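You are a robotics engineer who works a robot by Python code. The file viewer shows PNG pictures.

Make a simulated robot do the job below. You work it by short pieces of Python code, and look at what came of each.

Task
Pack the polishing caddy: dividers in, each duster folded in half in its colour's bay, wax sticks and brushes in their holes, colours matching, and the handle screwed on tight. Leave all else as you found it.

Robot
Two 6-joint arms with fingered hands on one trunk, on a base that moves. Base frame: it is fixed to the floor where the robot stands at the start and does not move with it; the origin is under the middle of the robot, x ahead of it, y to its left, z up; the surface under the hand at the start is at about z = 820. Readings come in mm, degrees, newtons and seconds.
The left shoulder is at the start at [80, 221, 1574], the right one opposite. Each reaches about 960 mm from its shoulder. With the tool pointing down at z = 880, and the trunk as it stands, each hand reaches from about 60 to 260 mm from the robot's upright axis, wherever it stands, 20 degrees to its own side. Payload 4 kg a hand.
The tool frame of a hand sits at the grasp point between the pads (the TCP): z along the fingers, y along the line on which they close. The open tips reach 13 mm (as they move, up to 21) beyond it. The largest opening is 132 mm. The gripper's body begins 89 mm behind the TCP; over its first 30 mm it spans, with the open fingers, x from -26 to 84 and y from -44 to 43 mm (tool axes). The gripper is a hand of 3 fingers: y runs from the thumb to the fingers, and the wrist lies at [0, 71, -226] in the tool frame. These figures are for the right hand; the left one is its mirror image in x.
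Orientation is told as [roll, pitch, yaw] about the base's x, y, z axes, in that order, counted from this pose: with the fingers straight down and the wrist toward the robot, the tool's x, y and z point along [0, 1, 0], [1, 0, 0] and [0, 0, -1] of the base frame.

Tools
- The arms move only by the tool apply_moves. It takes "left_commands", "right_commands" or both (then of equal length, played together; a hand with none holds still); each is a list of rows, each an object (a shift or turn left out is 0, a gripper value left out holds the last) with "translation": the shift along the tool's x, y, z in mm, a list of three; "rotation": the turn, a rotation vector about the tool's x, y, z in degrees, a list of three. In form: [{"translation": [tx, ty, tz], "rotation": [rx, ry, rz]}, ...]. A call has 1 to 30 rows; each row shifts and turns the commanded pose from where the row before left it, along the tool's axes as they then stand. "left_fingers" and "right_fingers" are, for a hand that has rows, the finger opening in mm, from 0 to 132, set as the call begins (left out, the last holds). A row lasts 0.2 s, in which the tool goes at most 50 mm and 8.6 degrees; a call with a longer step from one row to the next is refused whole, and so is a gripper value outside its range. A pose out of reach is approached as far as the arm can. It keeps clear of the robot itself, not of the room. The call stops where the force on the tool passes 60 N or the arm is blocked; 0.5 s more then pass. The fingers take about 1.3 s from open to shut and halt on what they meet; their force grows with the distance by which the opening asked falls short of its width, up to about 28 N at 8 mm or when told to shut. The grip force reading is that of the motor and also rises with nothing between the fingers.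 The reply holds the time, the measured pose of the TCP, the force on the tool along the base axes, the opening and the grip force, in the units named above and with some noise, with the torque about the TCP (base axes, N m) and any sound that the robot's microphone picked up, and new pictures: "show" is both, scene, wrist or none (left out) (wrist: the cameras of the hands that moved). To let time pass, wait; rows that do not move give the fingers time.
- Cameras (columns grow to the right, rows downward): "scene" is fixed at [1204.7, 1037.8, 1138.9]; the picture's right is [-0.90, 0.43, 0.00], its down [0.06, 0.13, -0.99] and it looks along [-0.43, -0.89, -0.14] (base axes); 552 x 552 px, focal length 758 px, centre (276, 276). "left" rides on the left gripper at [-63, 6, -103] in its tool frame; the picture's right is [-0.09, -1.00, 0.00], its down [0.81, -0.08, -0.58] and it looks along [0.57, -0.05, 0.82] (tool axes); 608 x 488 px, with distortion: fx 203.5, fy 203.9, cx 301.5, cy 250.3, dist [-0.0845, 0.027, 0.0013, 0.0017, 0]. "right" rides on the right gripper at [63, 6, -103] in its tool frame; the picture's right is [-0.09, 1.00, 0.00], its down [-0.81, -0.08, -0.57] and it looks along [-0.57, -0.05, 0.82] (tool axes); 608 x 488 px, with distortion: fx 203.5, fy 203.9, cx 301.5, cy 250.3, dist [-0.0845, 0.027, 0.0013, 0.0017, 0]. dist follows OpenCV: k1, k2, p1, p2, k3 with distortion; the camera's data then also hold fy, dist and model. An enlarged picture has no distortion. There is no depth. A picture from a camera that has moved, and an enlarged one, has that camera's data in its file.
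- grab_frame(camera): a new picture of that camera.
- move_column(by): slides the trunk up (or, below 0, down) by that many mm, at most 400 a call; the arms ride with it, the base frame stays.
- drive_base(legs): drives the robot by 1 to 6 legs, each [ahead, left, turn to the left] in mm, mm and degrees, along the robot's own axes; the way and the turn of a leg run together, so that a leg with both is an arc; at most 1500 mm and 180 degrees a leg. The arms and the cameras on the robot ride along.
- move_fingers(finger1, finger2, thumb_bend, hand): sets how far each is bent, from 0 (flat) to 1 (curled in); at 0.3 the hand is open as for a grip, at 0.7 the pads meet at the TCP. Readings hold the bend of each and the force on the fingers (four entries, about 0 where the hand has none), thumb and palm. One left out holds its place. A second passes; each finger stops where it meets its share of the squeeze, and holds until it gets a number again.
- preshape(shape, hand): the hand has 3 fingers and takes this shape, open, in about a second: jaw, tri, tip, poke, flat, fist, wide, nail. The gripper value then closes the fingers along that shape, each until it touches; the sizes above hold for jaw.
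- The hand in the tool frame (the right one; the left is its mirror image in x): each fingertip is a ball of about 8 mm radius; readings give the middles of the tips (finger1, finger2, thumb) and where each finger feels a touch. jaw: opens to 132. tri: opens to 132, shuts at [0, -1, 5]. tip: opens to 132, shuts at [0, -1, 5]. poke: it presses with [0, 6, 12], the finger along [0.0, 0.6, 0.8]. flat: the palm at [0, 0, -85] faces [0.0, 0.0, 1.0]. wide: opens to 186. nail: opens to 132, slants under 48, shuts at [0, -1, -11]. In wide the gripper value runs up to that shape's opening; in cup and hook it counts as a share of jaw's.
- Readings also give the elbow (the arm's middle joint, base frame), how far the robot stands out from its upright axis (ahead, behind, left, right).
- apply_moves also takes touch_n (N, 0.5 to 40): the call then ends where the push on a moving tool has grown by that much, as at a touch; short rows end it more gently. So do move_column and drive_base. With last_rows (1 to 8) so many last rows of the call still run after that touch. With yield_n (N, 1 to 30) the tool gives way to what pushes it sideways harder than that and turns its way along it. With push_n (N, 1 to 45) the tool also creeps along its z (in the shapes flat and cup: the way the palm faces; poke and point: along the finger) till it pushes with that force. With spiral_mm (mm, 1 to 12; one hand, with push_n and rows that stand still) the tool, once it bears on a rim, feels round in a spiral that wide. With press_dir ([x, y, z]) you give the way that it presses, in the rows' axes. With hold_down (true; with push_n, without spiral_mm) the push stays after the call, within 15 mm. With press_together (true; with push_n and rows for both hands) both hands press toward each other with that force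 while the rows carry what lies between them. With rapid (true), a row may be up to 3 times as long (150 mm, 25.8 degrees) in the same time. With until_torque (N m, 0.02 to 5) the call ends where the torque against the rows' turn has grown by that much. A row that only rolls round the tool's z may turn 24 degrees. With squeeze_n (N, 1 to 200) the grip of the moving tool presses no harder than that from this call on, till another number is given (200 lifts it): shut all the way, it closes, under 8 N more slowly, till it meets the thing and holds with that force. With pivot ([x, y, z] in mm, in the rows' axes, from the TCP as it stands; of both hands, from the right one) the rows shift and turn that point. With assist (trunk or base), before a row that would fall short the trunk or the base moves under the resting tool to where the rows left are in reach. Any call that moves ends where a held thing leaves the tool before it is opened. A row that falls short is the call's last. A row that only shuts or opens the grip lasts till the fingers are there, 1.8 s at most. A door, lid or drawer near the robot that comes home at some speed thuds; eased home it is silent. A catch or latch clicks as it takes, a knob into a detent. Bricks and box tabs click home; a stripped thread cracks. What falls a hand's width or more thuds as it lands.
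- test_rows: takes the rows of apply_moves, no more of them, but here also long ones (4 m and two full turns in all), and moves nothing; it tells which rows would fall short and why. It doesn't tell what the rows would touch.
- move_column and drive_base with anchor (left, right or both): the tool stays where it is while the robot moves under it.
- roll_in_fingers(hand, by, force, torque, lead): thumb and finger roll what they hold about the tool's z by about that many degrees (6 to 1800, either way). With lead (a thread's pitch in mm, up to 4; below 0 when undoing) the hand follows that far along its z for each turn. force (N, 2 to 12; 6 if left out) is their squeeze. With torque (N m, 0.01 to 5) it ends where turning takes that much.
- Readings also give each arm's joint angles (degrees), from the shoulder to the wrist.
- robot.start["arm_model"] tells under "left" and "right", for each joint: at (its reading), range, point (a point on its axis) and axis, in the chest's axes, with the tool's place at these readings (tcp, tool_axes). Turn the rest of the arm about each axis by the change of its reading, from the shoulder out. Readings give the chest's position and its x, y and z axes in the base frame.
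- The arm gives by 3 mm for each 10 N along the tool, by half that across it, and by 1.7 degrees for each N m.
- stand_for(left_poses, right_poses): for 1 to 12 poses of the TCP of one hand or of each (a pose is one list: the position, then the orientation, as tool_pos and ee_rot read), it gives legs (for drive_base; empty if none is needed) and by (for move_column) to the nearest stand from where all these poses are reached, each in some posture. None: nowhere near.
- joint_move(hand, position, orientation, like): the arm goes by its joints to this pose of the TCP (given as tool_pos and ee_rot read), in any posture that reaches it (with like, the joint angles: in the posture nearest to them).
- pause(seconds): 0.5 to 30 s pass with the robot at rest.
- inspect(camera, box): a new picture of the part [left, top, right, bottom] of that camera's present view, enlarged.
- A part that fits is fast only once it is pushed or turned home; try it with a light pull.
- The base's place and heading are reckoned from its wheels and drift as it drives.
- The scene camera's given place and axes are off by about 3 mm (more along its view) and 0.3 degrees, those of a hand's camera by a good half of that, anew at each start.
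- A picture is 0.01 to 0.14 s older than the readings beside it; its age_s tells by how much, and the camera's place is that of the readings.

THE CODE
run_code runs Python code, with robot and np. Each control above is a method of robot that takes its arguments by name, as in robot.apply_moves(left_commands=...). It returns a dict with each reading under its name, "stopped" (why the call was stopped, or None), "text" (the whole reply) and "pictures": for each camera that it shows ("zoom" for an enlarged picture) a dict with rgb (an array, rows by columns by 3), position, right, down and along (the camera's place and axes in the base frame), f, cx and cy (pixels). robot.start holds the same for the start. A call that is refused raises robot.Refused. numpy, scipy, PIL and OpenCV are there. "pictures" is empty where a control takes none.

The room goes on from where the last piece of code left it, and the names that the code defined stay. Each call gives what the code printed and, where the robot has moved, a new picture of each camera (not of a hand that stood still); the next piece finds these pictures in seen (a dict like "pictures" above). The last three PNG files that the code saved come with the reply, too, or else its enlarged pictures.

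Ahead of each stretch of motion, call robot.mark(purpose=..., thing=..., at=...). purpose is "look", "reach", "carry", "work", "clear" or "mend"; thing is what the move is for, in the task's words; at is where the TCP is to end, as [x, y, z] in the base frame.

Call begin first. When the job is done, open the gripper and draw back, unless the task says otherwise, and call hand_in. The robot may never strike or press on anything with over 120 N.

Request:
begin()

```text
The code runs in /workdir/runs/start0.
time_s: 0.0
left_tool_pos: [622.7, 276.7, 984.9]
left_ee_rot: [-0.1, 0.1, -0.1]
left_ft_force: [0.2, -0.6, -0.3]
left_moment: [0.0, 0.03, -0.02]
left_grip_width: 132.0
left_grip_force: 0.2
left_shape: jaw
left_bend: [0.3, 0.3, 0.3]
left_finger forces: [0.1, 0.1, 0.1, 0.1, 0.0, 0.1]
left_fingertips: [[-12.5, 74.2, 5.3], [11.3, 74.2, 4.8], [-0.1, -75.4, 4.3]]
left_joint angles: [5.2, 44.2, 0.0, 32.2, -3.8, -116.0, -5.7]
left_elbow: [364.8, 245.5, 1330.7]
right_tool_pos: [595.5, -330.6, 965.3]
right_ee_rot: [0.0, 0.2, 0.0]
right_ft_force: [-0.1, 0.1, -0.2]
right_moment: [-0.01, 0.02, 0.01]
right_grip_width: 131.8
right_grip_force: 0.0
right_shape: jaw
right_bend: [0.3, 0.3, 0.3]
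right_finger forces: [0.1, 0.0, 0.1, 0.1, 0.0, 0.1]
right_fingertips: [[12.0, 73.1, 4.8], [-11.7, 73.8, 5.3], [-0.2, -74.8, 3.8]]
right_joint angles: [10.7, 39.4, 0.0, 37.3, -7.6, -116.0, -11.6]
right_elbow: [340.7, -270.8, 1309.2]
trunk travel left (down, up): [-826.0, 14.0]
robot x, y, heading: [0.8, -1.6, 0.1]
stands out: [751.0, 290.0, 319.0, 377.0]
chest position: [6.9, -1.1, 1574.1]
chest axes: [[1.0, 0.0, -0.0037], [0.0, 1.0, 0.0001], [0.0037, -0.0001, 1.0]]
at 0 s; pictures: scene, right, left
```

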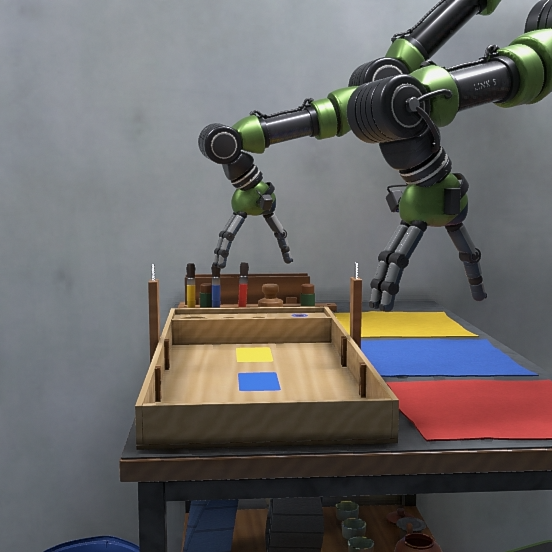

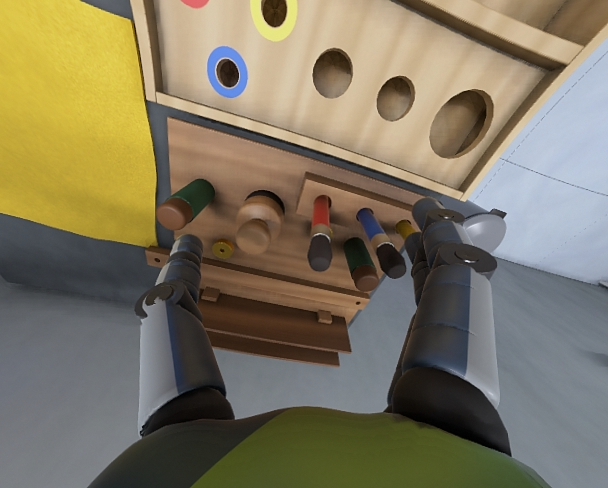

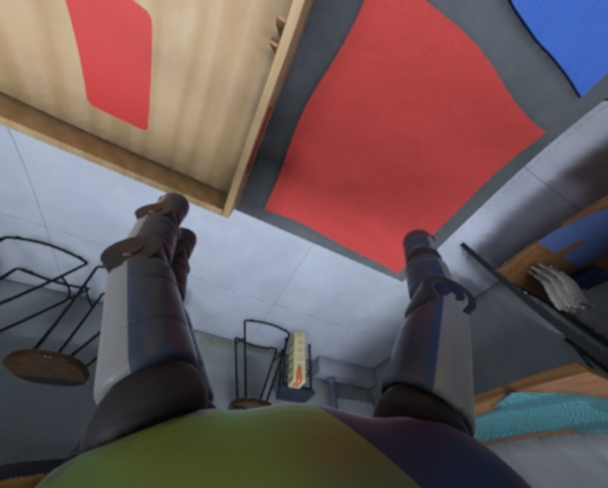

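```python
import numpy as np, cv2
from PIL import Image
print(robot.start.keys())
for k,v in robot.start['pictures'].items():
    print(k,{a:(b if a!='rgb' else b.shape) for a,b in v.items()})
print(robot.start['arm_model'])
r=robot.inspect(camera='scene',box=[130,240,380,490])
print(r['text'])
r=robot.inspect(camera='scene',box=[170,240,340,340])
r=robot.inspect(camera='right',box=[130,130,440,380])
```

```text
dict_keys(['stopped', 'text', 'time_s', 'left_tool_pos', 'left_ee_rot', 'left_ft_force', 'left_moment', 'left_grip_width', 'left_grip_force', 'left_shape', 'left_bend', 'left_finger forces', 'left_fingertips', 'left_joint angles', 'left_elbow', 'right_tool_pos', 'right_ee_rot', 'right_ft_force', 'right_moment', 'right_grip_width', 'right_grip_force', 'right_shape', 'right_bend', 'right_finger forces', 'right_fingertips', 'right_joint angles', 'right_elbow', 'trunk travel left (down, up)', 'robot x, y, heading', 'stands out', 'chest position', 'chest axes', 'pictures', 'arm_model'])
scene {'position': array([1204.7, 1037.8, 1138.9]), 'right': array([-0.9016,  0.4325,  0.    ]), 'down': array([ 0.06  ,  0.1251, -0.9903]), 'along': array([-0.4284, -0.8929, -0.1388]), 'f': 758.3, 'cx': 276.0, 'cy': 276.0, 'age_s': 0.02, 'rgb': (552, 552, 3)}
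right {'position': array([ 600.7, -267.9, 1068. ]), 'right': array([ 0.9957, -0.0926, -0.0028]), 'down': array([-0.0742, -0.8154,  0.5741]), 'along': array([-0.0555, -0.5715, -0.8187]), 'f': 203.5, 'cx': 301.5, 'cy': 250.3, 'fy': 203.9, 'dist': array([-0.0845,  0.027 ,  0.0013,  0.0017,  0.    ]), 'model': 'radial', 'age_s': 0.052, 'rgb': (488, 608, 3)}
left {'position': array([ 628.9,  214.1, 1088.3]), 'right': array([-0.9958, -0.0909,  0.0021]), 'down': array([-0.0732,  0.8152,  0.5745]), 'along': array([-0.054 ,  0.572 , -0.8185]), 'f': 203.5, 'cx': 301.5, 'cy': 250.3, 'fy': 203.9, 'dist': array([-0.0845,  0.027 ,  0.0013,  0.0017,  0.    ]), 'model': 'radial', 'age_s': 0.049, 'rgb': (488, 608, 3)}
{'left': {'at': [5.23, 44.16, 0.0, 32.17, -3.79, -116.04, -5.74], 'range': [[-107.0, 107.0], [-66.0, 124.0], [0.0, 0.0], [2.0, 147.0], [-164.0, 164.0], [-115.0, 115.0], [-172.0, 172.0]], 'point': [[73.8, 221.1, 104.0], [74.2, 221.1, 0.4], [152.6, 228.2, -80.0], [362.4, 247.3, -241.1], [459.6, 256.2, -303.5], [684.8, 276.8, -357.7], [640.1, 276.8, -411.5]], 'axis': [[-0.0037, 0.0001, 1.0], [0.0911, -0.9958, 0.0005], [0.0, 0.0, 0.0], [0.0911, -0.9958, 0.0005], [-0.9685, -0.0885, 0.2328], [0.0756, -0.9951, -0.0638], [0.6384, -0.0008, 0.7697]], 'slides': [False, False, False, False, False, False, False], 'tcp': [615.4, 276.8, -583.7], 'tool_axes': [[0.0013, 1.0, 0.0], [1.0, -0.0013, 0.0058], [0.0058, -0.0001, -1.0]]}, 'right': {'at': [10.7, 39.44, 0.0, 37.35, -7.6, -115.96, -11.6], 'range': [[-107.0, 107.0], [-66.0, 124.0], [0.0, 0.0], [2.0, 147.0], [-164.0, 164.0], [-115.0, 115.0], [-172.0, 172.0]], 'point': [[73.8, -220.6, 104.1], [74.2, -220.6, 0.4], [144.8, -233.9, -86.2], [338.1, -270.3, -264.1], [434.5, -288.5, -325.7], [657.1, -330.6, -378.0], [612.5, -330.6, -431.9]], 'axis':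 [[0.0037, -0.0001, -1.0], [-0.1857, -0.9826, -0.0005], [0.0, 0.0, 0.0], [-0.1857, -0.9826, -0.0005], [0.9574, -0.1808, -0.225], [-0.1548, -0.9796, 0.1284], [-0.6381, 0.0, -0.7699]], 'slides': [False, False, False, False, False, False, False], 'tcp': [587.8, -330.6, -604.0], 'tool_axes': [[0.0, 1.0, -0.0001], [1.0, 0.0, 0.0061], [0.0061, -0.0001, -1.0]]}}
2.21 times; it has an f, cx and cy of its own
at 0 s; pictures: 002_zoom.png, 003_zoom.png, 004_zoom.png
```

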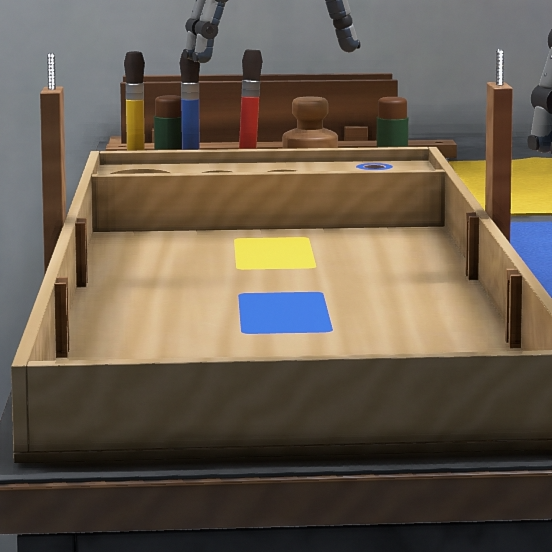

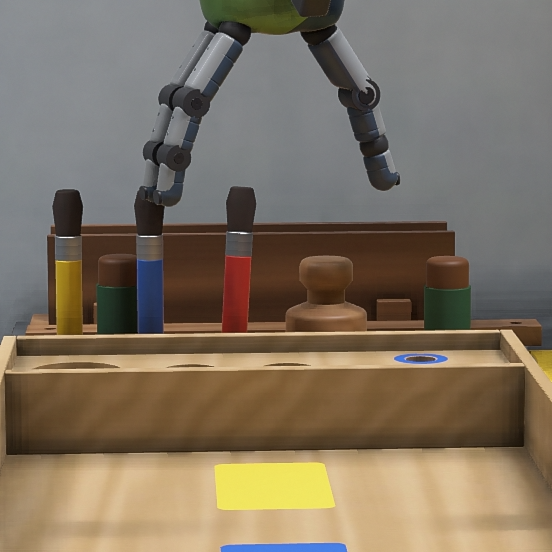

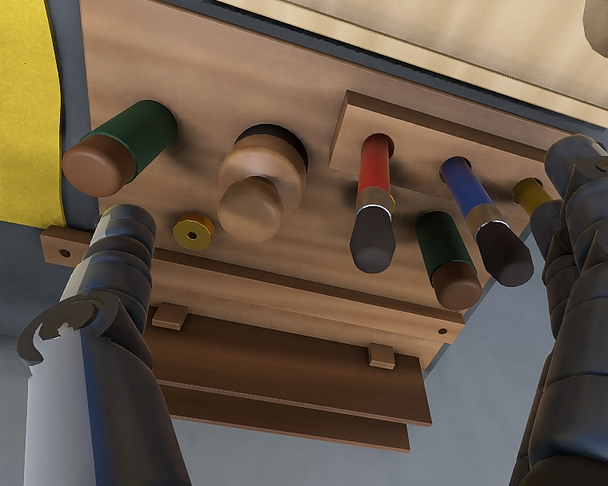

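```python
from scipy.spatial.transform import Rotation as Rot
from scipy.optimize import least_squares
np.set_printoptions(precision=1,suppress=True,linewidth=160)
def ray(c,u,v):
    if 'dist' in c and c['dist'] is not None and np.any(np.array(c['dist'])!=0):
        K=np.array([[c['f'],0,c['cx']],[0,c.get('fy',c['f']),c['cy']],[0,0,1]],float)
        p=cv2.undistortPointsIter(np.array([[[u,v]]],float),K,np.array(c['dist'],float),None,None,(3,100,1e-9))[0,0]
    else:
        p=np.array([(u-c['cx'])/c['f'],(v-c['cy'])/c.get('fy',c['f'])])
    d=p[0]*np.array(c['right'])+p[1]*np.array(c['down'])+np.array(c['along'])
    return np.array(c['position'],float),d/np.linalg.norm(d)
def onz(c,u,v,z):
    o,d=ray(c,u,v); return o+d*(z-o[2])/d[2]
def onax(c,u,v,ax,val):
    o,d=ray(c,u,v); return o+d*(val-o[ax])/d[ax]
def proj(c,P):
    P=np.atleast_2d(np.array(P,float))-np.array(c['position'])
    x=P@np.array(c['right']);y=P@np.array(c['down']);z=P@np.array(c['along'])
    x=x/z;y=y/z
    if 'dist' in c and c['dist'] is not None:
        k1,k2,p1,p2,k3=c['dist'];r2=x*x+y*y
        s=1+k1*r2+k2*r2**2+k3*r2**3
        x,y=x*s+2*p1*x*y+p2*(r2+2*x*x),y*s+p1*(r2+2*y*y)+2*p2*x*y
    return np.stack([c['f']*x+c['cx'],c.get('fy',c['f'])*y+c['cy']],1).squeeze()
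def tri(*obs):
    A=np.zeros((3,3));b=np.zeros(3);rs=[]
    for c,u,v in obs:
        o,d=ray(c,u,v);M=np.eye(3)-np.outer(d,d);A+=M;b+=M@o;rs.append((o,M))
    P=np.linalg.solve(A,b)
    return P,np.array([np.linalg.norm(M@(P-o)) for o,M in rs])
def zoom(cam,box):
    return robot.inspect(camera=cam,box=box)['pictures']['zoom']
def save(img,name): Image.fromarray(np.asarray(img).astype(np.uint8)).save(name)
def ortho(c,z,x0,x1,y0,y1,s=2,grid=20):
    # top view: picture up = +x, picture left = +y
    xs=np.arange(x1,x0,-1/s);ys=np.arange(y1,y0,-1/s)
    X,Y=np.meshgrid(xs,ys,indexing='ij')
    P=np.stack([X.ravel(),Y.ravel(),np.full(X.size,z)],1)
    uv=proj(c,P).reshape(X.shape+(2,)).astype(np.float32)
    dep=((P-np.array(c['position']))@np.array(c['along'])).reshape(X.shape)
    uv[dep<5]=-100
    im=cv2.remap(c['rgb'],uv[...,0],uv[...,1],cv2.INTER_CUBIC)
    if grid:
        ov=im.copy()
        for x in np.arange(np.ceil(x0/grid)*grid,x1,grid):
            r=int(round((x1-x)*s));cv2.line(ov,(0,r),(im.shape[1],r),(255,255,255),1)
        for y in np.arange(np.ceil(y0/grid)*grid,y1,grid):
            q=int(round((y1-y)*s));cv2.line(ov,(q,0),(q,im.shape[0]),(255,255,255),1)
        im=cv2.addWeighted(ov,0.25,im,0.75,0)
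        for x in np.arange(np.ceil(x0/grid)*grid,x1,grid):
            r=int(round((x1-x)*s));cv2.putText(im,str(int(x)),(0,r+4),0,0.35,(0,255,255),1)
        for y in np.arange(np.ceil(y0/grid)*grid,y1,grid):
            q=int(round((y1-y)*s));cv2.putText(im,str(int(y)),(q-12,10),0,0.35,(0,255,255),1)
    return im
S0=robot.start['pictures']['scene'];R0=robot.start['pictures']['right'];L0=robot.start['pictures']['left']
zs1=zoom('scene',[140,250,260,370])
zs2=zoom('scene',[250,250,370,370])
zs3=zoom('scene',[330,270,552,492])
```

```text
at 0 s; pictures: 005_zoom.png, 006_zoom.png, 007_zoom.png
```

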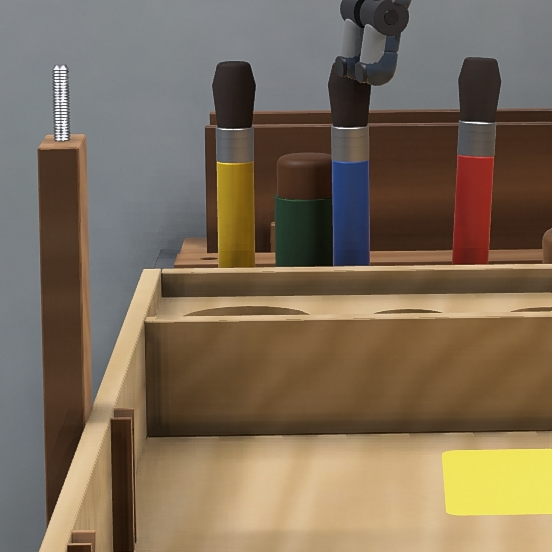

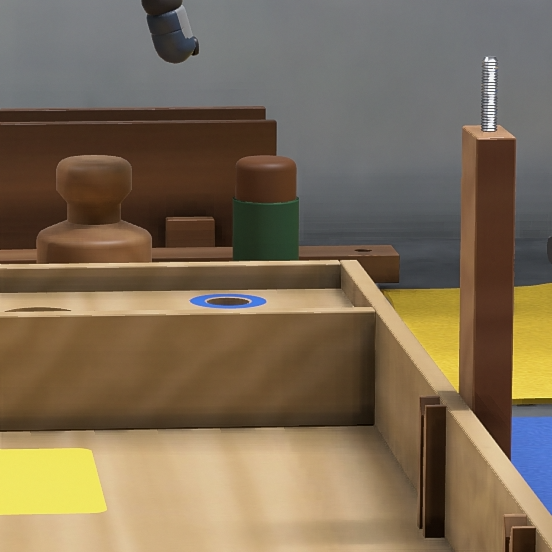

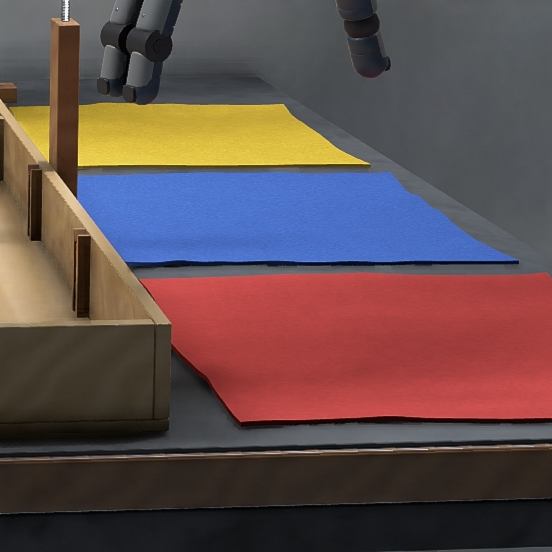

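```python
save(ortho(R0,820,350,900,-650,-150,2),'a.png')
save(ortho(L0,820,300,900,-50,550,1.6),'b.png')
save(ortho(S0,820,250,950,-700,550,0.9,50),'c.png')
```

```text
at 0 s; pictures: a.png, b.png, c.png
```

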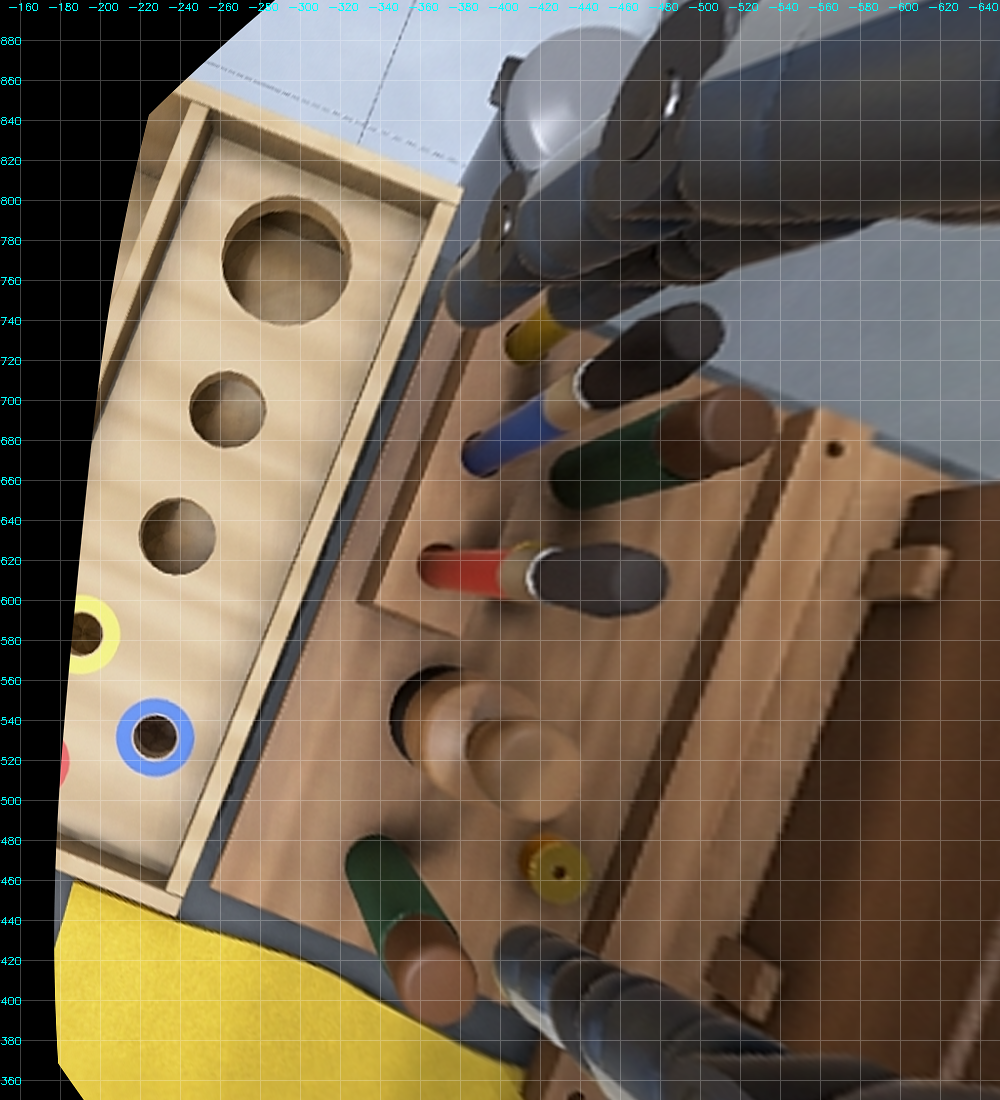

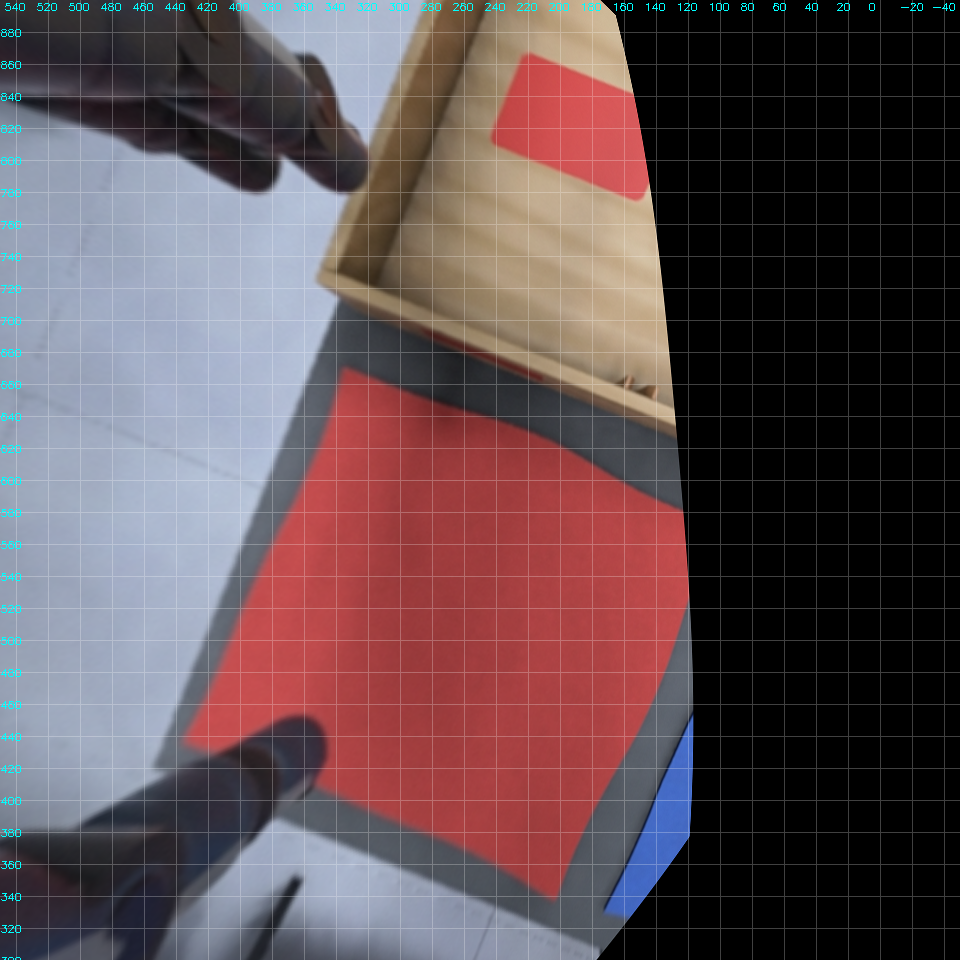

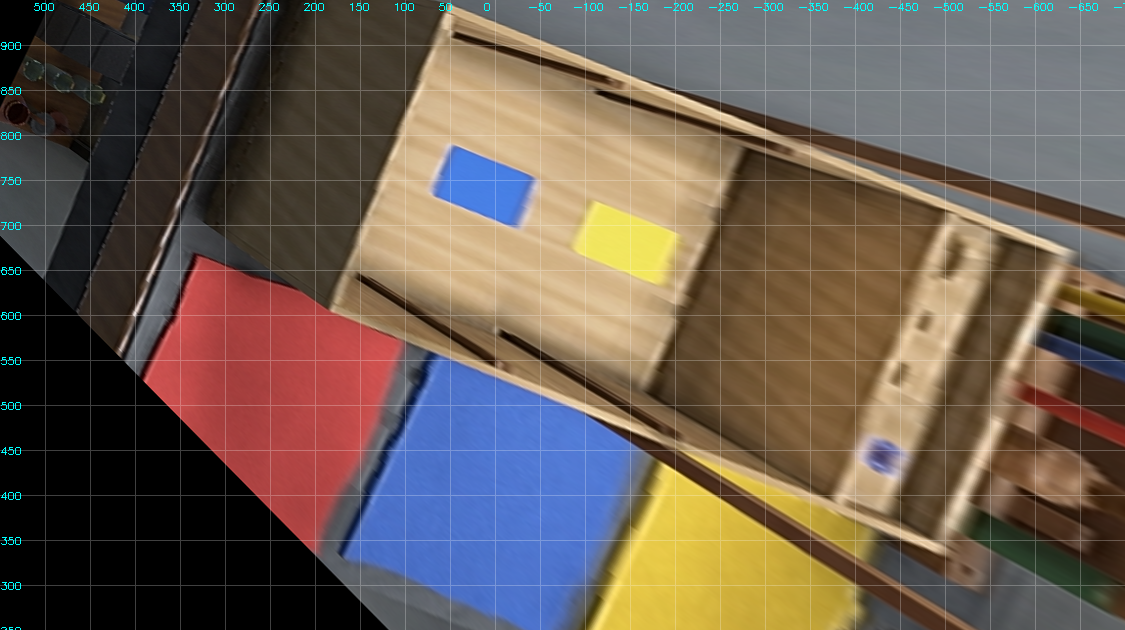

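```python
zl1=zoom('left',[200,0,330,104])
zl2=zoom('left',[150,120,300,240])
zr1=zoom('right',[110,0,330,176])
for z in (zl1,zs1,zr1): print({a:(b if a!='rgb' else b.shape) for a,b in z.items()})
```

```text
{'position': array([ 628.9,  214.1, 1088.3]), 'right': array([-1. , -0.1,  0. ]), 'down': array([-0.1,  0.8,  0.6]), 'along': array([-0.1,  0.6, -0.8]), 'f': 851.0, 'cx': 470.4, 'cy': 1124.1, 'age_s': 0.049, 'rgb': (486, 608, 3)}
{'position': array([1204.7, 1037.8, 1138.9]), 'right': array([-0.9,  0.4,  0. ]), 'down': array([ 0.1,  0.1, -1. ]), 'along': array([-0.4, -0.9, -0.1]), 'f': 3488.2, 'cx': 625.6, 'cy': 119.6, 'age_s': 0.02, 'rgb': (552, 552, 3)}
{'position': array([ 600.7, -267.9, 1068. ]), 'right': array([ 1. , -0.1, -0. ]), 'down': array([-0.1, -0.8,  0.6]), 'along': array([-0.1, -0.6, -0.8]), 'f': 512.0, 'cx': 526.3, 'cy': 675.5, 'age_s': 0.052, 'rgb': (486, 608, 3)}
at 0 s; pictures: 008_zoom.png, 009_zoom.png, 010_zoom.png
```

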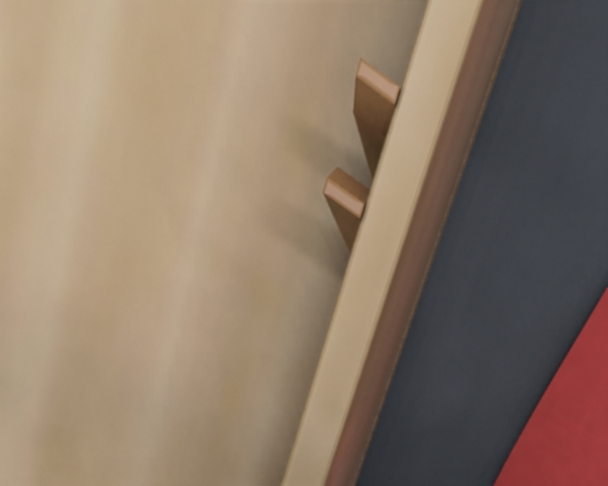

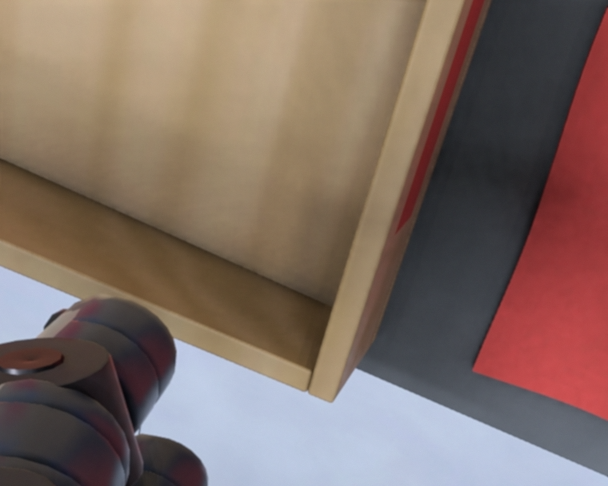

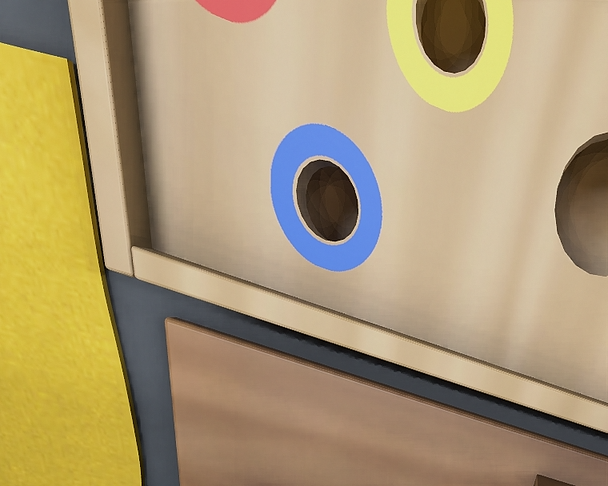

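```python
pts={}
pts['NL']=tri((zl2,331,401),(zs3,171,322))
pts['NR']=tri((zr1,106,268),(zs2,358,260))
pts['FR']=tri((R0,463,200),(zs1,143,268))
pts['blue']=tri((zr1,326,200),(zs2,228,301))
for k,v in pts.items(): print(k,v)
zr2=zoom('right',[140,160,300,288])
zr3=zoom('right',[280,170,440,298])
zr4=zoom('right',[170,250,380,380])
```

```text
NL (array([704.8, 326.3, 872.9]), array([0.6, 0.6]))
NR (array([ 475.9, -244.4,  872.2]), array([0.3, 0.3]))
FR (array([ 761.1, -356.4,  872.2]), array([0.6, 0.6]))
blue (array([ 543.7, -234.2,  861.7]), array([0.5, 0.5]))
at 0 s; pictures: 011_zoom.png, 012_zoom.png, 013_zoom.png
```

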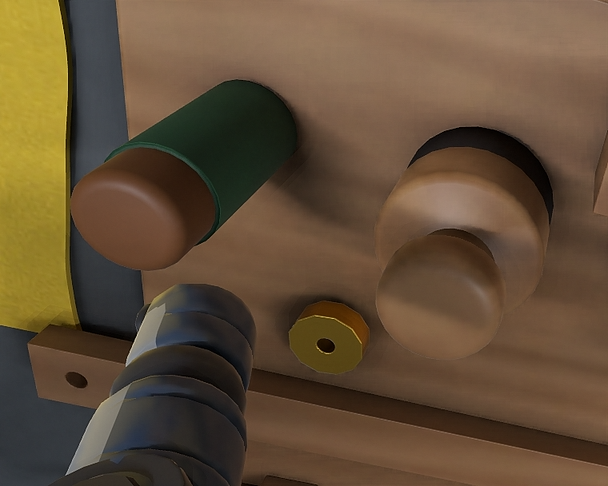

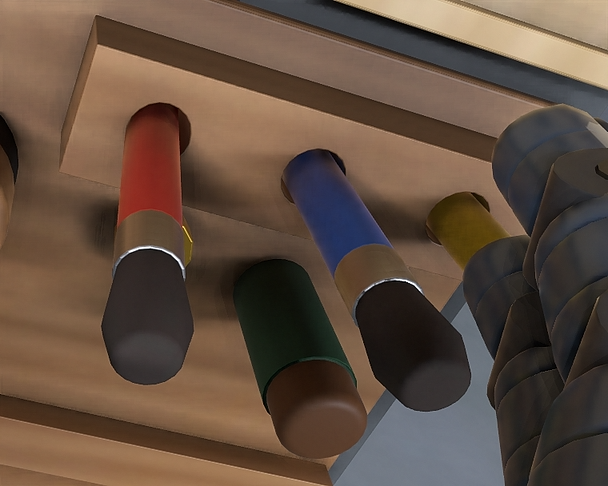

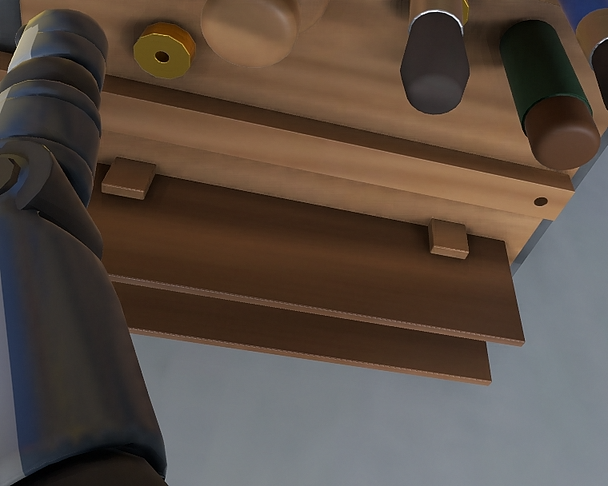

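```python
TH=-21.7
def Rz(a): return Rot.from_euler('z',a,degrees=True).as_matrix()
def toT(P): return np.array(P,float)@Rz(TH)
def toB(P): return np.array(P,float)@Rz(TH).T
pts['div1_far']=tri((zr4,524,343),(zs1,205,126))
pts['div2_far']=tri((zr4,491,382),(zs1,210,112))
pts['bar_nearhole']=tri((zr2,76,380),(zs2,362,250))
pts['bar_farhole']=tri((zr4,541,202),(zs1,209,259))
pts['wax1top']=tri((zr2,125,215),(zs2,265,158))
pts['wax2top']=tri((zr3,325,428),(zs1,305,156))
pts['knobtop']=tri((zr2,436,310),(zs2,94,158))
pts['redtop']=tri((zr3,145,357),(zs1,481,59))
pts['bluetop']=tri((zr3,430,383),(zs1,349,61))
for k,v in pts.items(): print(k,toT(v[0]),v[1])
# table height from cloth corner
print('red corner',[toT(x) for x in tri((zl2,473,371),(zs3,241,423))[:1]],tri((zl2,473,371),(zs3,241,423))[1])
for n,(u,v) in dict(redA=(266,209),redB=(400,273),redC=(545,132),blueA=(580,96)).items(): print(n,toT(onz(L0,u,v,821)))
for n,(u,v) in dict(blueNL=(519,261),blueNR=(388,172),yelNL=(371,164),yelNR=(283,104),redNR=(549,273)).items(): print(n,toT(onz(zs3,u,v,821)))
print('hands',toT(robot.start['left_tool_pos']),toT(robot.start['right_tool_pos']))
```

```text
NL [534.2 563.7 872.9] [0.6 0.6]
NR [532.6 -51.1 872.2] [0.3 0.3]
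FR [839.  -49.8 872.2] [0.6 0.6]
blue [591.8 -16.6 861.7] [0.5 0.5]
div1_far [ 826.8 -316.3  895.7] [0.6 0.6]
div2_far [ 826.7 -365.5  895.9] [0.5 0.5]
bar_nearhole [ 501.6 -258.2  839.5] [0.7 0.7]
bar_farhole [ 823.3 -257.6  839.3] [1. 1.]
wax1top [ 563.6 -134.   904.2] [0.4 0.4]
wax2top [ 773.6 -159.7  903.3] [0.2 0.2]
knobtop [ 640.6 -140.2  903.8] [0.1 0.1]
redtop [ 695.1 -112.3  952.7] [0.4 0.4]
bluetop [ 752.5 -101.8  953.6] [0.2 0.2]
red corner [array([497.8, 559.5, 821. ])] [0.2 0.2]
redA [496.7 557.7 821. ]
redB [241.5 563.3 821. ]
redC [239.8 314.1 821. ]
blueA [245.8 283.4 821. ]
blueNL [246.6 287.5 821. ]
blueNR [242.3  34.3 821. ]
yelNL [245.8   5.9 821. ]
yelNR [ 241.9 -245.5  821. ]
redNR [239.5 315.6 821. ]
hands [476.3 487.3 984.9] [675.5 -87.  965.3]
at 0 s; pictures: none, as the robot has not moved
```

```python
AM=robot.start['arm_model']
R_REF=np.array([[0,1,0],[1,0,0],[0,0,-1]],float).T   # columns = tool axes
def rpy2R(rpy): return Rot.from_euler('xyz',rpy,degrees=True).as_matrix()@R_REF
def R2rpy(R): return Rot.from_matrix(R@R_REF.T).as_euler('xyz',degrees=True)
IDX=[0,1,3,4,5,6]
def rodr(a,t):
    K=np.array([[0,-a[2],a[1]],[a[2],0,-a[0]],[-a[1],a[0],0]]);return np.eye(3)+np.sin(t)*K+(1-np.cos(t))*K@K
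def fk(h,q,full=False):
    m=AM[h];R=np.eye(3);t=np.zeros(3);P=[];A=[]
    for j,i in enumerate(IDX):
        a=np.array(m['axis'][i]);a=a/np.linalg.norm(a);p=np.array(m['point'][i])
        P.append(R@p+t);A.append(R@a)
        Ri=rodr(a,np.radians(q[j]-m['at'][i]))
        t=R@(p-Ri@p)+t;R=R@Ri
    tcp=R@np.array(m['tcp'])+t;Rt=R@np.array(m['tool_axes']).T
    return (tcp,Rt,np.array(P),np.array(A)) if full else (tcp,Rt)
def lim(h): return np.array([AM[h]['range'][i] for i in IDX])
def ik1(h,p,R,q0,it=60):
    q=np.array(q0,float);L=lim(h)
    for k in range(it):
        t,Rt,P,A=fk(h,q,True)
        e=np.r_[p-t,200*Rot.from_matrix(R@Rt.T).as_rotvec()]
        if np.linalg.norm(e)<0.05:break
        J=np.vstack([np.cross(A,t-P).T,200*A.T])
        dq=np.degrees(np.linalg.solve(J.T@J+25*np.eye(6),J.T@e))
        dq*=min(1,20/np.abs(dq).max());q=np.clip(q+dq,L[:,0],L[:,1])
    return q,np.linalg.norm(e)
def chest(st):  # st=(u,v,heading rel. table,chest z) -> pos,R in table frame
    Rc=Rz(st[2]);return np.array([st[0],st[1],st[3]])+Rc@np.array([6,0,0]),Rc
def RT(yaw,tilt=0,roll=0): # tool orientation in table frame; tilt about tool x
    return Rz(yaw)@R_REF@Rot.from_euler('x',tilt,degrees=True).as_matrix()@Rot.from_euler('y',roll,degrees=True).as_matrix()
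def ik(h,st,p,R,q0=None):
    c,Rc=chest(st);pc=Rc.T@(np.array(p,float)-c);Rl=Rc.T@R
    seeds=[q0] if q0 is not None else [[0,30,60,a,b,c_] for a in(0,-70,70) for b in(-70,) for c_ in(-120,0,120)]
    best=None
    for s in seeds:
        q,e=ik1(h,pc,Rl,s)
        L=lim(h);mg=np.min(np.minimum(q-L[:,0],L[:,1]-q))
        if best is None or (e<1,mg if e<1 else -e)>(best[1]<1,best[2] if best[1]<1 else -best[1]):best=(q,e,mg)
    return best
print(fk('right',[AM['right']['at'][i] for i in IDX]))
for cz in (1574,1450,1350):
  for yaw in (0,45,90,135,180,-135,-90,-45):
    s=''
    for u in (260,370,480,600,690,780,850):
        q,e,mg=ik('right',(0,0,0,cz),[u,-150,860],RT(yaw))
        s+=' %5.0f'%(mg if e<1 else -e)
    print(cz,yaw,s,ik('right',(0,0,0,cz),[600,-150,860],RT(yaw))[0])
```

```text
(array([ 587.8, -330.6, -604. ]), array([[ 0.,  1.,  0.],
       [ 1.,  0., -0.],
       [-0.,  0., -1.]]))
1574 0      0    -6     5   -47  -114  -179  -235 [  -6.9   37.    27.8    4.2 -103.8    6.3]
1574 45      0     2     8   -37  -103  -175  -226 [-12.   35.2  30.1 -19.7 -98.7 -29.9]
1574 90     14    19    25    -6   -72  -140  -199 [-15.2  35.1  25.9 -39.2 -76.4 -60. ]
1574 135     39    47    52    45   -34   -98  -130 [-14.5  22.3  46.6 -42.6 -54.7 -99.5]
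1574 180     32    21    11     8   -15   -79  -119 [  -9.    15.8   56.6  -10.5  -33.3 -164.3]
1574 -135     32    48    49    50   -26  -105  -131 [ -2.5  19.   51.8  37.3 -45.8 117. ]
1574 -90     38    35    36    27   -54  -127  -190 [ -0.   32.9  28.7  43.6 -68.7  70.9]
1574 -45     13    11    14   -28   -92  -163  -193 [ -2.2  34.3  30.7  27.2 -93.   41.5]
1450 0   -124  -141  -116   -27   -53  -121  -173 [  -6.8   38.5   41.5    5.1 -115.     7.8]
1450 45   -121  -110   -77    -5   -42  -108  -139 [ -12.    35.2   47.4  -22.9 -115.   -36.9]
1450 90    -16     2     7    16    -3   -73  -136 [-15.3  25.6  63.2 -38.8 -99.  -77.6]
1450 135     23    31    35    41    49   -34  -100 [ -14.4   16.    77.5  -35.1  -74.  -116.6]
1450 180     20    13     6     3     2   -12   -65 [  -9.    11.1   84.3   -6.9  -56.1 -169.2]
1450 -135     20    29    37    40    45   -24   -92 [ -2.5  13.6  80.9  28.4 -65.8 132.5]
1450 -90     23    19    19    24    30   -65  -116 [  0.   22.   68.7  40.  -90.7  90.6]
1450 -45    -21   -39   -30     3   -32   -89  -162 [  -2.1   32.2   52.5   30.4 -111.5   51.6]
1350 0   -308  -313  -256  -152   -11   -69  -124 [  -6.5   36.1   67.2    7.  -115.    10.6]
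1350 45   -299  -231  -174  -100     7   -81  -133 [ -12.5   33.8   68.3  -28.5 -115.   -46.7]
1350 90   -100   -59   -26     3    14   -36   -98 [ -15.2   25.9   79.5  -41.8 -111.6  -88.7]
1350 135      7    17    21    28    36    28   -55 [ -14.4   17.6   92.1  -33.6  -87.3 -125.8]
1350 180      3     9     3     1     0     0   -31 [  -9.    13.    98.5   -6.   -72.2 -171.2]
1350 -135      3    14    29    32    36    37   -47 [ -2.5  15.3  95.3  26.1 -80.2 140.2]
1350 -90      7     6     7    12    20   -28   -89 [   0.    22.9   84.2   41.3 -103.1  101.3]
1350 -45   -107  -121  -106   -61     4   -66  -116 [  -1.8   31.4   71.1 -144.2  115.  -117.5]
at 0 s; pictures: none, as the robot has not moved
```

```python
def camT(c):
    d=dict(c)
    for k in('position','right','down','along'): d[k]=toT(c[k])
    return d
zs4=zoom('scene',[125,325,217,417])
zs5=zoom('scene',[315,320,407,412])
zs6=zoom('scene',[330,100,510,320])
s1,s2,s3,s4,s5,s6=[camT(z) for z in (zs1,zs2,zs3,zs4,zs5,zs6)]
print('div1 near',onax(s2,276,120,1,-316.3),'div2 near',onax(s2,265,107,1,-365.5))
print('scene cam',camT(S0)['position'])
l1=camT(zl1)
for p in [(362,60),(399,88),(357,72),(395,103),(337,169),(327,180),(324,193),(362,218),(427,0),(482,0)]: print(p,onz(l1,*p,872.5))
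```

```text
div1 near [ 538.2 -316.3  895.5] div2 near [ 538.4 -365.5  895.4]
scene cam [ 735.6 1409.7 1138.9]
(362, 60) [549.2 383.2 872.5]
(399, 88) [542.5 383.2 872.5]
(357, 72) [549.5 384.7 872.5]
(395, 103) [542.5 385.  872.5]
(337, 169) [548.3 396.5 872.5]
(327, 180) [549.4 398.5 872.5]
(324, 193) [549.3 400.2 872.5]
(362, 218) [542.2 400.  872.5]
(427, 0) [542.3 372.6 872.5]
(482, 0) [534.5 368.6 872.5]
at 0 s; pictures: 014_zoom.png, 015_zoom.png, 016_zoom.png
```

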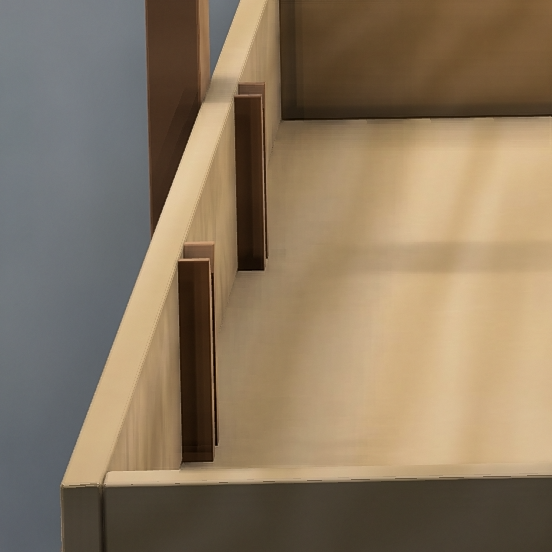

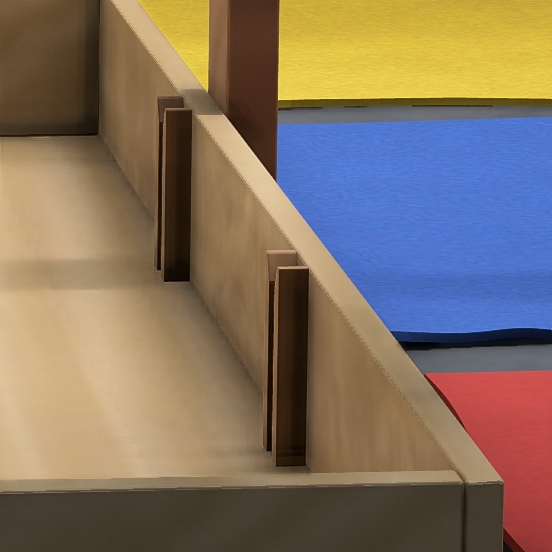

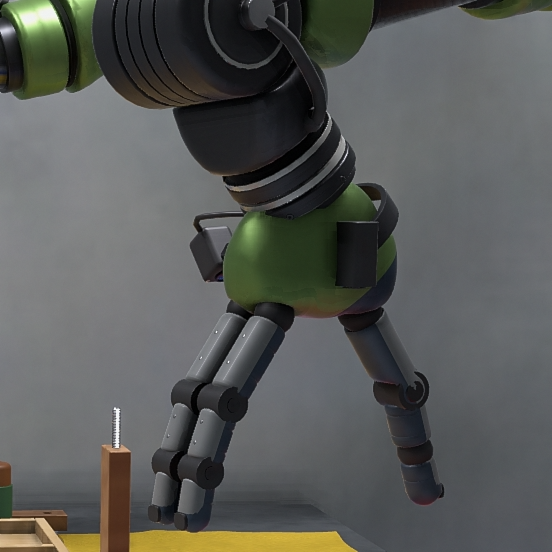

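```python
for n,c,ps in [('far',s4,[(185,242),(215,242),(179,259),(210,259),(238,83),(265,83),(235,96),(262,96),(62,487),(104,486)]),('near',s5,[(266,251),(297,251),(276,267),(308,267),(157,97),(183,97),(163,109),(191,109),(502,483),(464,484)])]:
    for p in ps: print(n,p,onz(c,*p,872.5))
print('rib bottoms',onax(s4,213,461,1,400),onax(s5,277,466,1,400),onax(s4,265,270,1,232))
print('inner wall bottom',onz(s4,281,120,828),onz(s5,99,135,828))
print('inner wall top',onax(s1,146,321,1,57),onax(s2,374,311,1,57))
for v in (250,256,262):
    print('studs',onax(s1,61,65,1,v),onax(s1,62,139,1,v),onax(s2,490,57,1,v),onax(s2,489,130,1,v))
print('posts',onax(s1,38,149,1,268),onax(s1,78,149,1,268),onax(s2,476,139,1,268),onax(s2,515,139,1,268))
print('stud width',onax(s1,54,100,1,256),onax(s1,70,100,1,256))
r4=camT(zr4)
print('div1 top edge',onz(r4,524,345,895.7),onz(r4,524,341,895.7),onz(r4,110,282,895.7),onz(r4,110,277,895.7))
print('div2 top edge',onz(r4,491,384,895.7),onz(r4,130,332,895.7))
print('div1 bottom',onax(r4,506,240,1,-314))
zr5=zoom('right',[300,290,370,370])
```

```text
far (185, 242) [830.8 385.1 872.5]
far (215, 242) [824.  385.5 872.5]
far (179, 259) [830.9 400.1 872.5]
far (210, 259) [823.9 400.6 872.5]
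far (238, 83) [831.3 219.6 872.5]
far (265, 83) [824.2 220.1 872.5]
far (235, 96) [830.9 235.1 872.5]
far (262, 96) [823.9 235.6 872.5]
far (62, 487) [838.1 566.8 872.5]
far (104, 486) [830.2 566.8 872.5]
near (266, 251) [548.2 385.2 872.5]
near (297, 251) [541.  385.7 872.5]
near (276, 267) [548.5 399.9 872.5]
near (308, 267) [541.2 400.4 872.5]
near (157, 97) [548.3 219.5 872.5]
near (183, 97) [541.3 220.  872.5]
near (163, 109) [548.9 234.2 872.5]
near (191, 109) [541.5 234.7 872.5]
near (502, 483) [534.3 566.3 872.5]
near (464, 484) [541.8 566.4 872.5]
rib bottoms [824.2 400.  825.1] [547.6 400.  825.2] [824.3 232.  824.7]
inner wall bottom [830.7  72.1 828. ] [542.6  72.  828. ]
inner wall top [831.1  57.  871. ] [541.3  57.  871.1]
studs [843.8 250.  996.1] [844.  250.  971.3] [530.4 250.  996.2] [530.3 250.  971.2]
studs [843.3 256.  996.8] [843.5 256.  972.1] [531.4 256.  996.9] [531.4 256.  972.1]
studs [842.7 262.  997.6] [842.9 262.  973. ] [532.5 262.  997.6] [532.5 262.  973. ]
posts [850.2 268.  970.6] [837.2 268.  970.5] [537.9 268.  970.8] [524.7 268.  970.7]
stud width [845.8 256.  985.2] [840.6 256.  985.1]
div1 top edge [ 828.7 -319.2  895.7] [ 826.8 -315.1  895.7] [ 593.7 -323.4  895.7] [ 593.7 -318.8  895.7]
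div2 top edge [ 828.5 -369.   895.7] [ 605.4 -371.2  895.7]
div1 bottom [ 828.1 -314.   826.3]
at 0 s; pictures: 017_zoom.png
```

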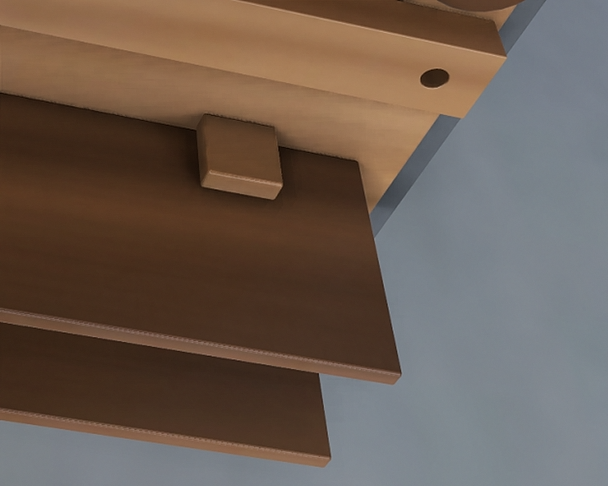

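```python
import itertools,time
def RT(yaw,lean=0,side=0):
    # lean: fingers point toward +u by that angle; side: fingers point toward +v
    return Rot.from_euler('x',side,degrees=True).as_matrix()@Rot.from_euler('y',-lean,degrees=True).as_matrix()@Rz(yaw)@R_REF
print(RT(-90,20)[:,2],RT(-90,0,20)[:,2])
def seed(h,yawrel):
    y=(yawrel+180)%360-180
    s=1 if h=='right' else -1
    return [0,22,65,-s*np.sign(y)*35,-80,-s*y]
def mg(h,st,p,yaw,lean=0,side=0):
    q,e,m=ik(h,st,p,RT(yaw,lean,side),seed(h,yaw-st[2]))
    return m if e<1 else -e
t=time.time()
res=[]
for yaw,lean,hd,vb,cz in itertools.product((-90,90),(0,15,25),(0,21.7,35),(0,80,160,240),(1380,1450)):
    st=(0,vb,hd,cz)
    m=[mg('right',st,p,yaw,lean) for p in ([683,-369,880],[683,-320,980],[686,393,880],[686,393,980],[686,227,880])]
    res.append((min(m),yaw,lean,hd,vb,cz,np.round(m)))
res.sort(key=lambda r:-r[0])
for r in res[:25]: print(r)
print(time.time()-t)
print([r for r in res if r[2]==0][:5])
```

```text
[ 0.3  0.  -0.9] [ 0.   0.3 -0.9]
(np.float64(8.191682182481657), -90, 25, 0, 160, 1380, array([20.,  8., 36., 54., 51.]))
(np.float64(7.884131427356181), -90, 25, 21.7, 80, 1450, array([18.,  8., 34., 52., 60.]))
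(np.float64(6.990779884735929), 90, 25, 21.7, 240, 1450, array([45., 49., 20.,  7., 22.]))
(np.float64(6.472117544951672), -90, 25, 21.7, 160, 1450, array([22.,  6., 57., 52., 54.]))
(np.float64(6.386353280472562), -90, 25, 35, 0, 1450, array([15.,  6., 32., 46., 62.]))
(np.float64(4.030535168072021), 90, 15, 21.7, 240, 1450, array([44., 43., 20.,  4., 17.]))
(np.float64(3.5315771128091598), 90, 25, 35, 160, 1450, array([33., 37., 17.,  4., 17.]))
(np.float64(3.358599606112236), -90, 25, 35, 80, 1450, array([14.,  3., 56., 50., 56.]))
(np.float64(3.293370303772832), 90, 25, 35, 240, 1450, array([26., 30., 15.,  3., 22.]))
(np.float64(3.11452788281494), -90, 15, 21.7, 80, 1450, array([16.,  3., 10., 50., 52.]))
(np.float64(2.718452947485247), -90, 25, 35, 160, 1450, array([20.,  3., 62., 48., 50.]))
(np.float64(2.3388456905356776), 90, 25, 21.7, 160, 1380, array([52., 35., 16.,  2., 11.]))
(np.float64(1.1508386589594295), -90, 25, 21.7, 80, 1380, array([10.,  1., 53., 48., 50.]))
(np.float64(0.8324367037610045), 90, 15, 35, 160, 1450, array([35., 38., 17.,  1., 12.]))
(np.float64(0.08138829784915913), 90, 25, 35, 80, 1380, array([40., 31., 16.,  0.,  7.]))
(np.float64(0.031165450457521615), 90, 25, 21.7, 240, 1380, array([45., 41., 10.,  0., 14.]))
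(np.float64(-1.759522856755528), -90, 25, 21.7, 160, 1380, array([11., -2., 57., 43., 44.]))
(np.float64(-2.332482651011869), -90, 25, 35, 0, 1380, array([ 7., -2., 47., 43., 52.]))
(np.float64(-2.567992629371961), -90, 15, 35, 0, 1450, array([11.,  1., -3., 46., 54.]))
(np.float64(-2.665808352079852), -90, 15, 21.7, 160, 1450, array([-3.,  3., 50., 46., 45.]))
(np.float64(-3.2855543299155747), -90, 25, 21.7, 0, 1380, array([12.,  4., -3., 44., 56.]))
(np.float64(-4.656023801645627), 90, 15, 35, 240, 1450, array([29., 33., 12., -5., 16.]))
(np.float64(-5.963381659237552), -90, 25, 21.7, 240, 1380, array([-6.,  1., 50., 36., 38.]))
(np.float64(-5.98928892590164), -90, 15, 35, 80, 1450, array([12., -6., 51., 48., 47.]))
(np.float64(-10.208664307533631), -90, 15, 0, 160, 1380, array([ 11.,   5., -10.,  42.,  44.]))
21.89306950569153
[(np.float64(-19.781374757184288), 90, 0, 35, 160, 1450, array([ 38.,  30., -20.,   1.,   7.])), (np.float64(-23.31278744303053), 90, 0, 21.7, 240, 1450, array([ -6.,  37., -23.,   4.,  12.])), (np.float64(-27.913277847880153), 90, 0, 35, 240, 1450, array([ -2.,  36.,  10., -28.,   9.])), (np.float64(-32.869520006647065), -90, 0, 35, 80, 1450, array([ 13., -33.,  30.,  41.,  37.])), (np.float64(-33.032503941702814), 90, 0, 21.7, 240, 1380, array([ 40.,  28.,  11., -33.,   2.]))]
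at 0 s; pictures: none, as the robot has not moved
```

```python
def duster_m(st,vc,vl,far='right',d=85,lean=0):
    near='left' if far=='right' else 'right'
    Y={'right':-90,'left':90}
    out=[]
    for h,s in((far,1),(near,-1)):
        out+= [mg(h,st,[369+s*d,vc,830],Y[h]),mg(h,st,[369+s*d,vc,1010],Y[h],lean),mg(h,st,[686+s*d,vl,855],Y[h],lean)]
    return np.array(out)
for name,vc,vl in(('red',438,500),('blue',161,340),('yel',-120,120)):
    res=[]
    for far,hd,dv,cz,lean in itertools.product(('right','left'),(0,21.7),(-300,-200,-100,0,100),(1400,1480),(0,20)):
        if far=='left': hd=-hd
        st=(0,(vc+vl)/2+dv,hd,cz)
        m=duster_m(st,vc,vl,far,lean=lean);res.append((round(m.min()),far,st,lean,np.round(m)))
    res.sort(key=lambda r:-r[0])
    print(name);[print(r) for r in res[:5]]
```

```text
red
(15, 'left', (0, 469.0, -21.7, 1480), 20, array([42., 16., 48., 42., 15., 38.]))
(13, 'right', (0, 369.0, 21.7, 1480), 20, array([45., 19., 20., 38., 13., 50.]))
(12, 'right', (0, 469.0, 21.7, 1480), 20, array([35., 12., 43., 47., 20., 46.]))
(11, 'right', (0, 569.0, 0, 1400), 20, array([18., 11., 36., 30., 14., 49.]))
(11, 'right', (0, 569.0, 21.7, 1480), 20, array([23., 11., 49., 40., 31., 28.]))
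blue
(12, 'left', (0, 250.5, -21.7, 1480), 20, array([47., 20., 49., 36., 12., 19.]))
(11, 'right', (0, 250.5, 21.7, 1480), 20, array([28., 11., 34., 44., 26., 50.]))
(11, 'left', (0, 50.5, 0, 1400), 20, array([20., 12., 28., 32., 11., 32.]))
(10, 'left', (0, 350.5, -21.7, 1480), 20, array([47., 32., 45., 24., 10., 44.]))
(8, 'right', (0, 350.5, 21.7, 1480), 20, array([16.,  8., 47., 35., 26., 41.]))
yel
(11, 'right', (0, 0.0, 21.7, 1480), 20, array([25., 11., 25., 41., 30., 51.]))
(11, 'left', (0, 100.0, -21.7, 1480), 20, array([44., 33., 47., 20., 11., 39.]))
(3, 'right', (0, -100.0, 21.7, 1400), 20, array([26.,  3., 29., 36., 10., 32.]))
(3, 'right', (0, 100.0, 21.7, 1480), 20, array([13.,  3., 44., 32., 24., 45.]))
(2, 'right', (0, 100.0, 0, 1400), 20, array([ 9.,  2., 19., 23., 19., 42.]))
at 0 s; pictures: none, as the robot has not moved
```

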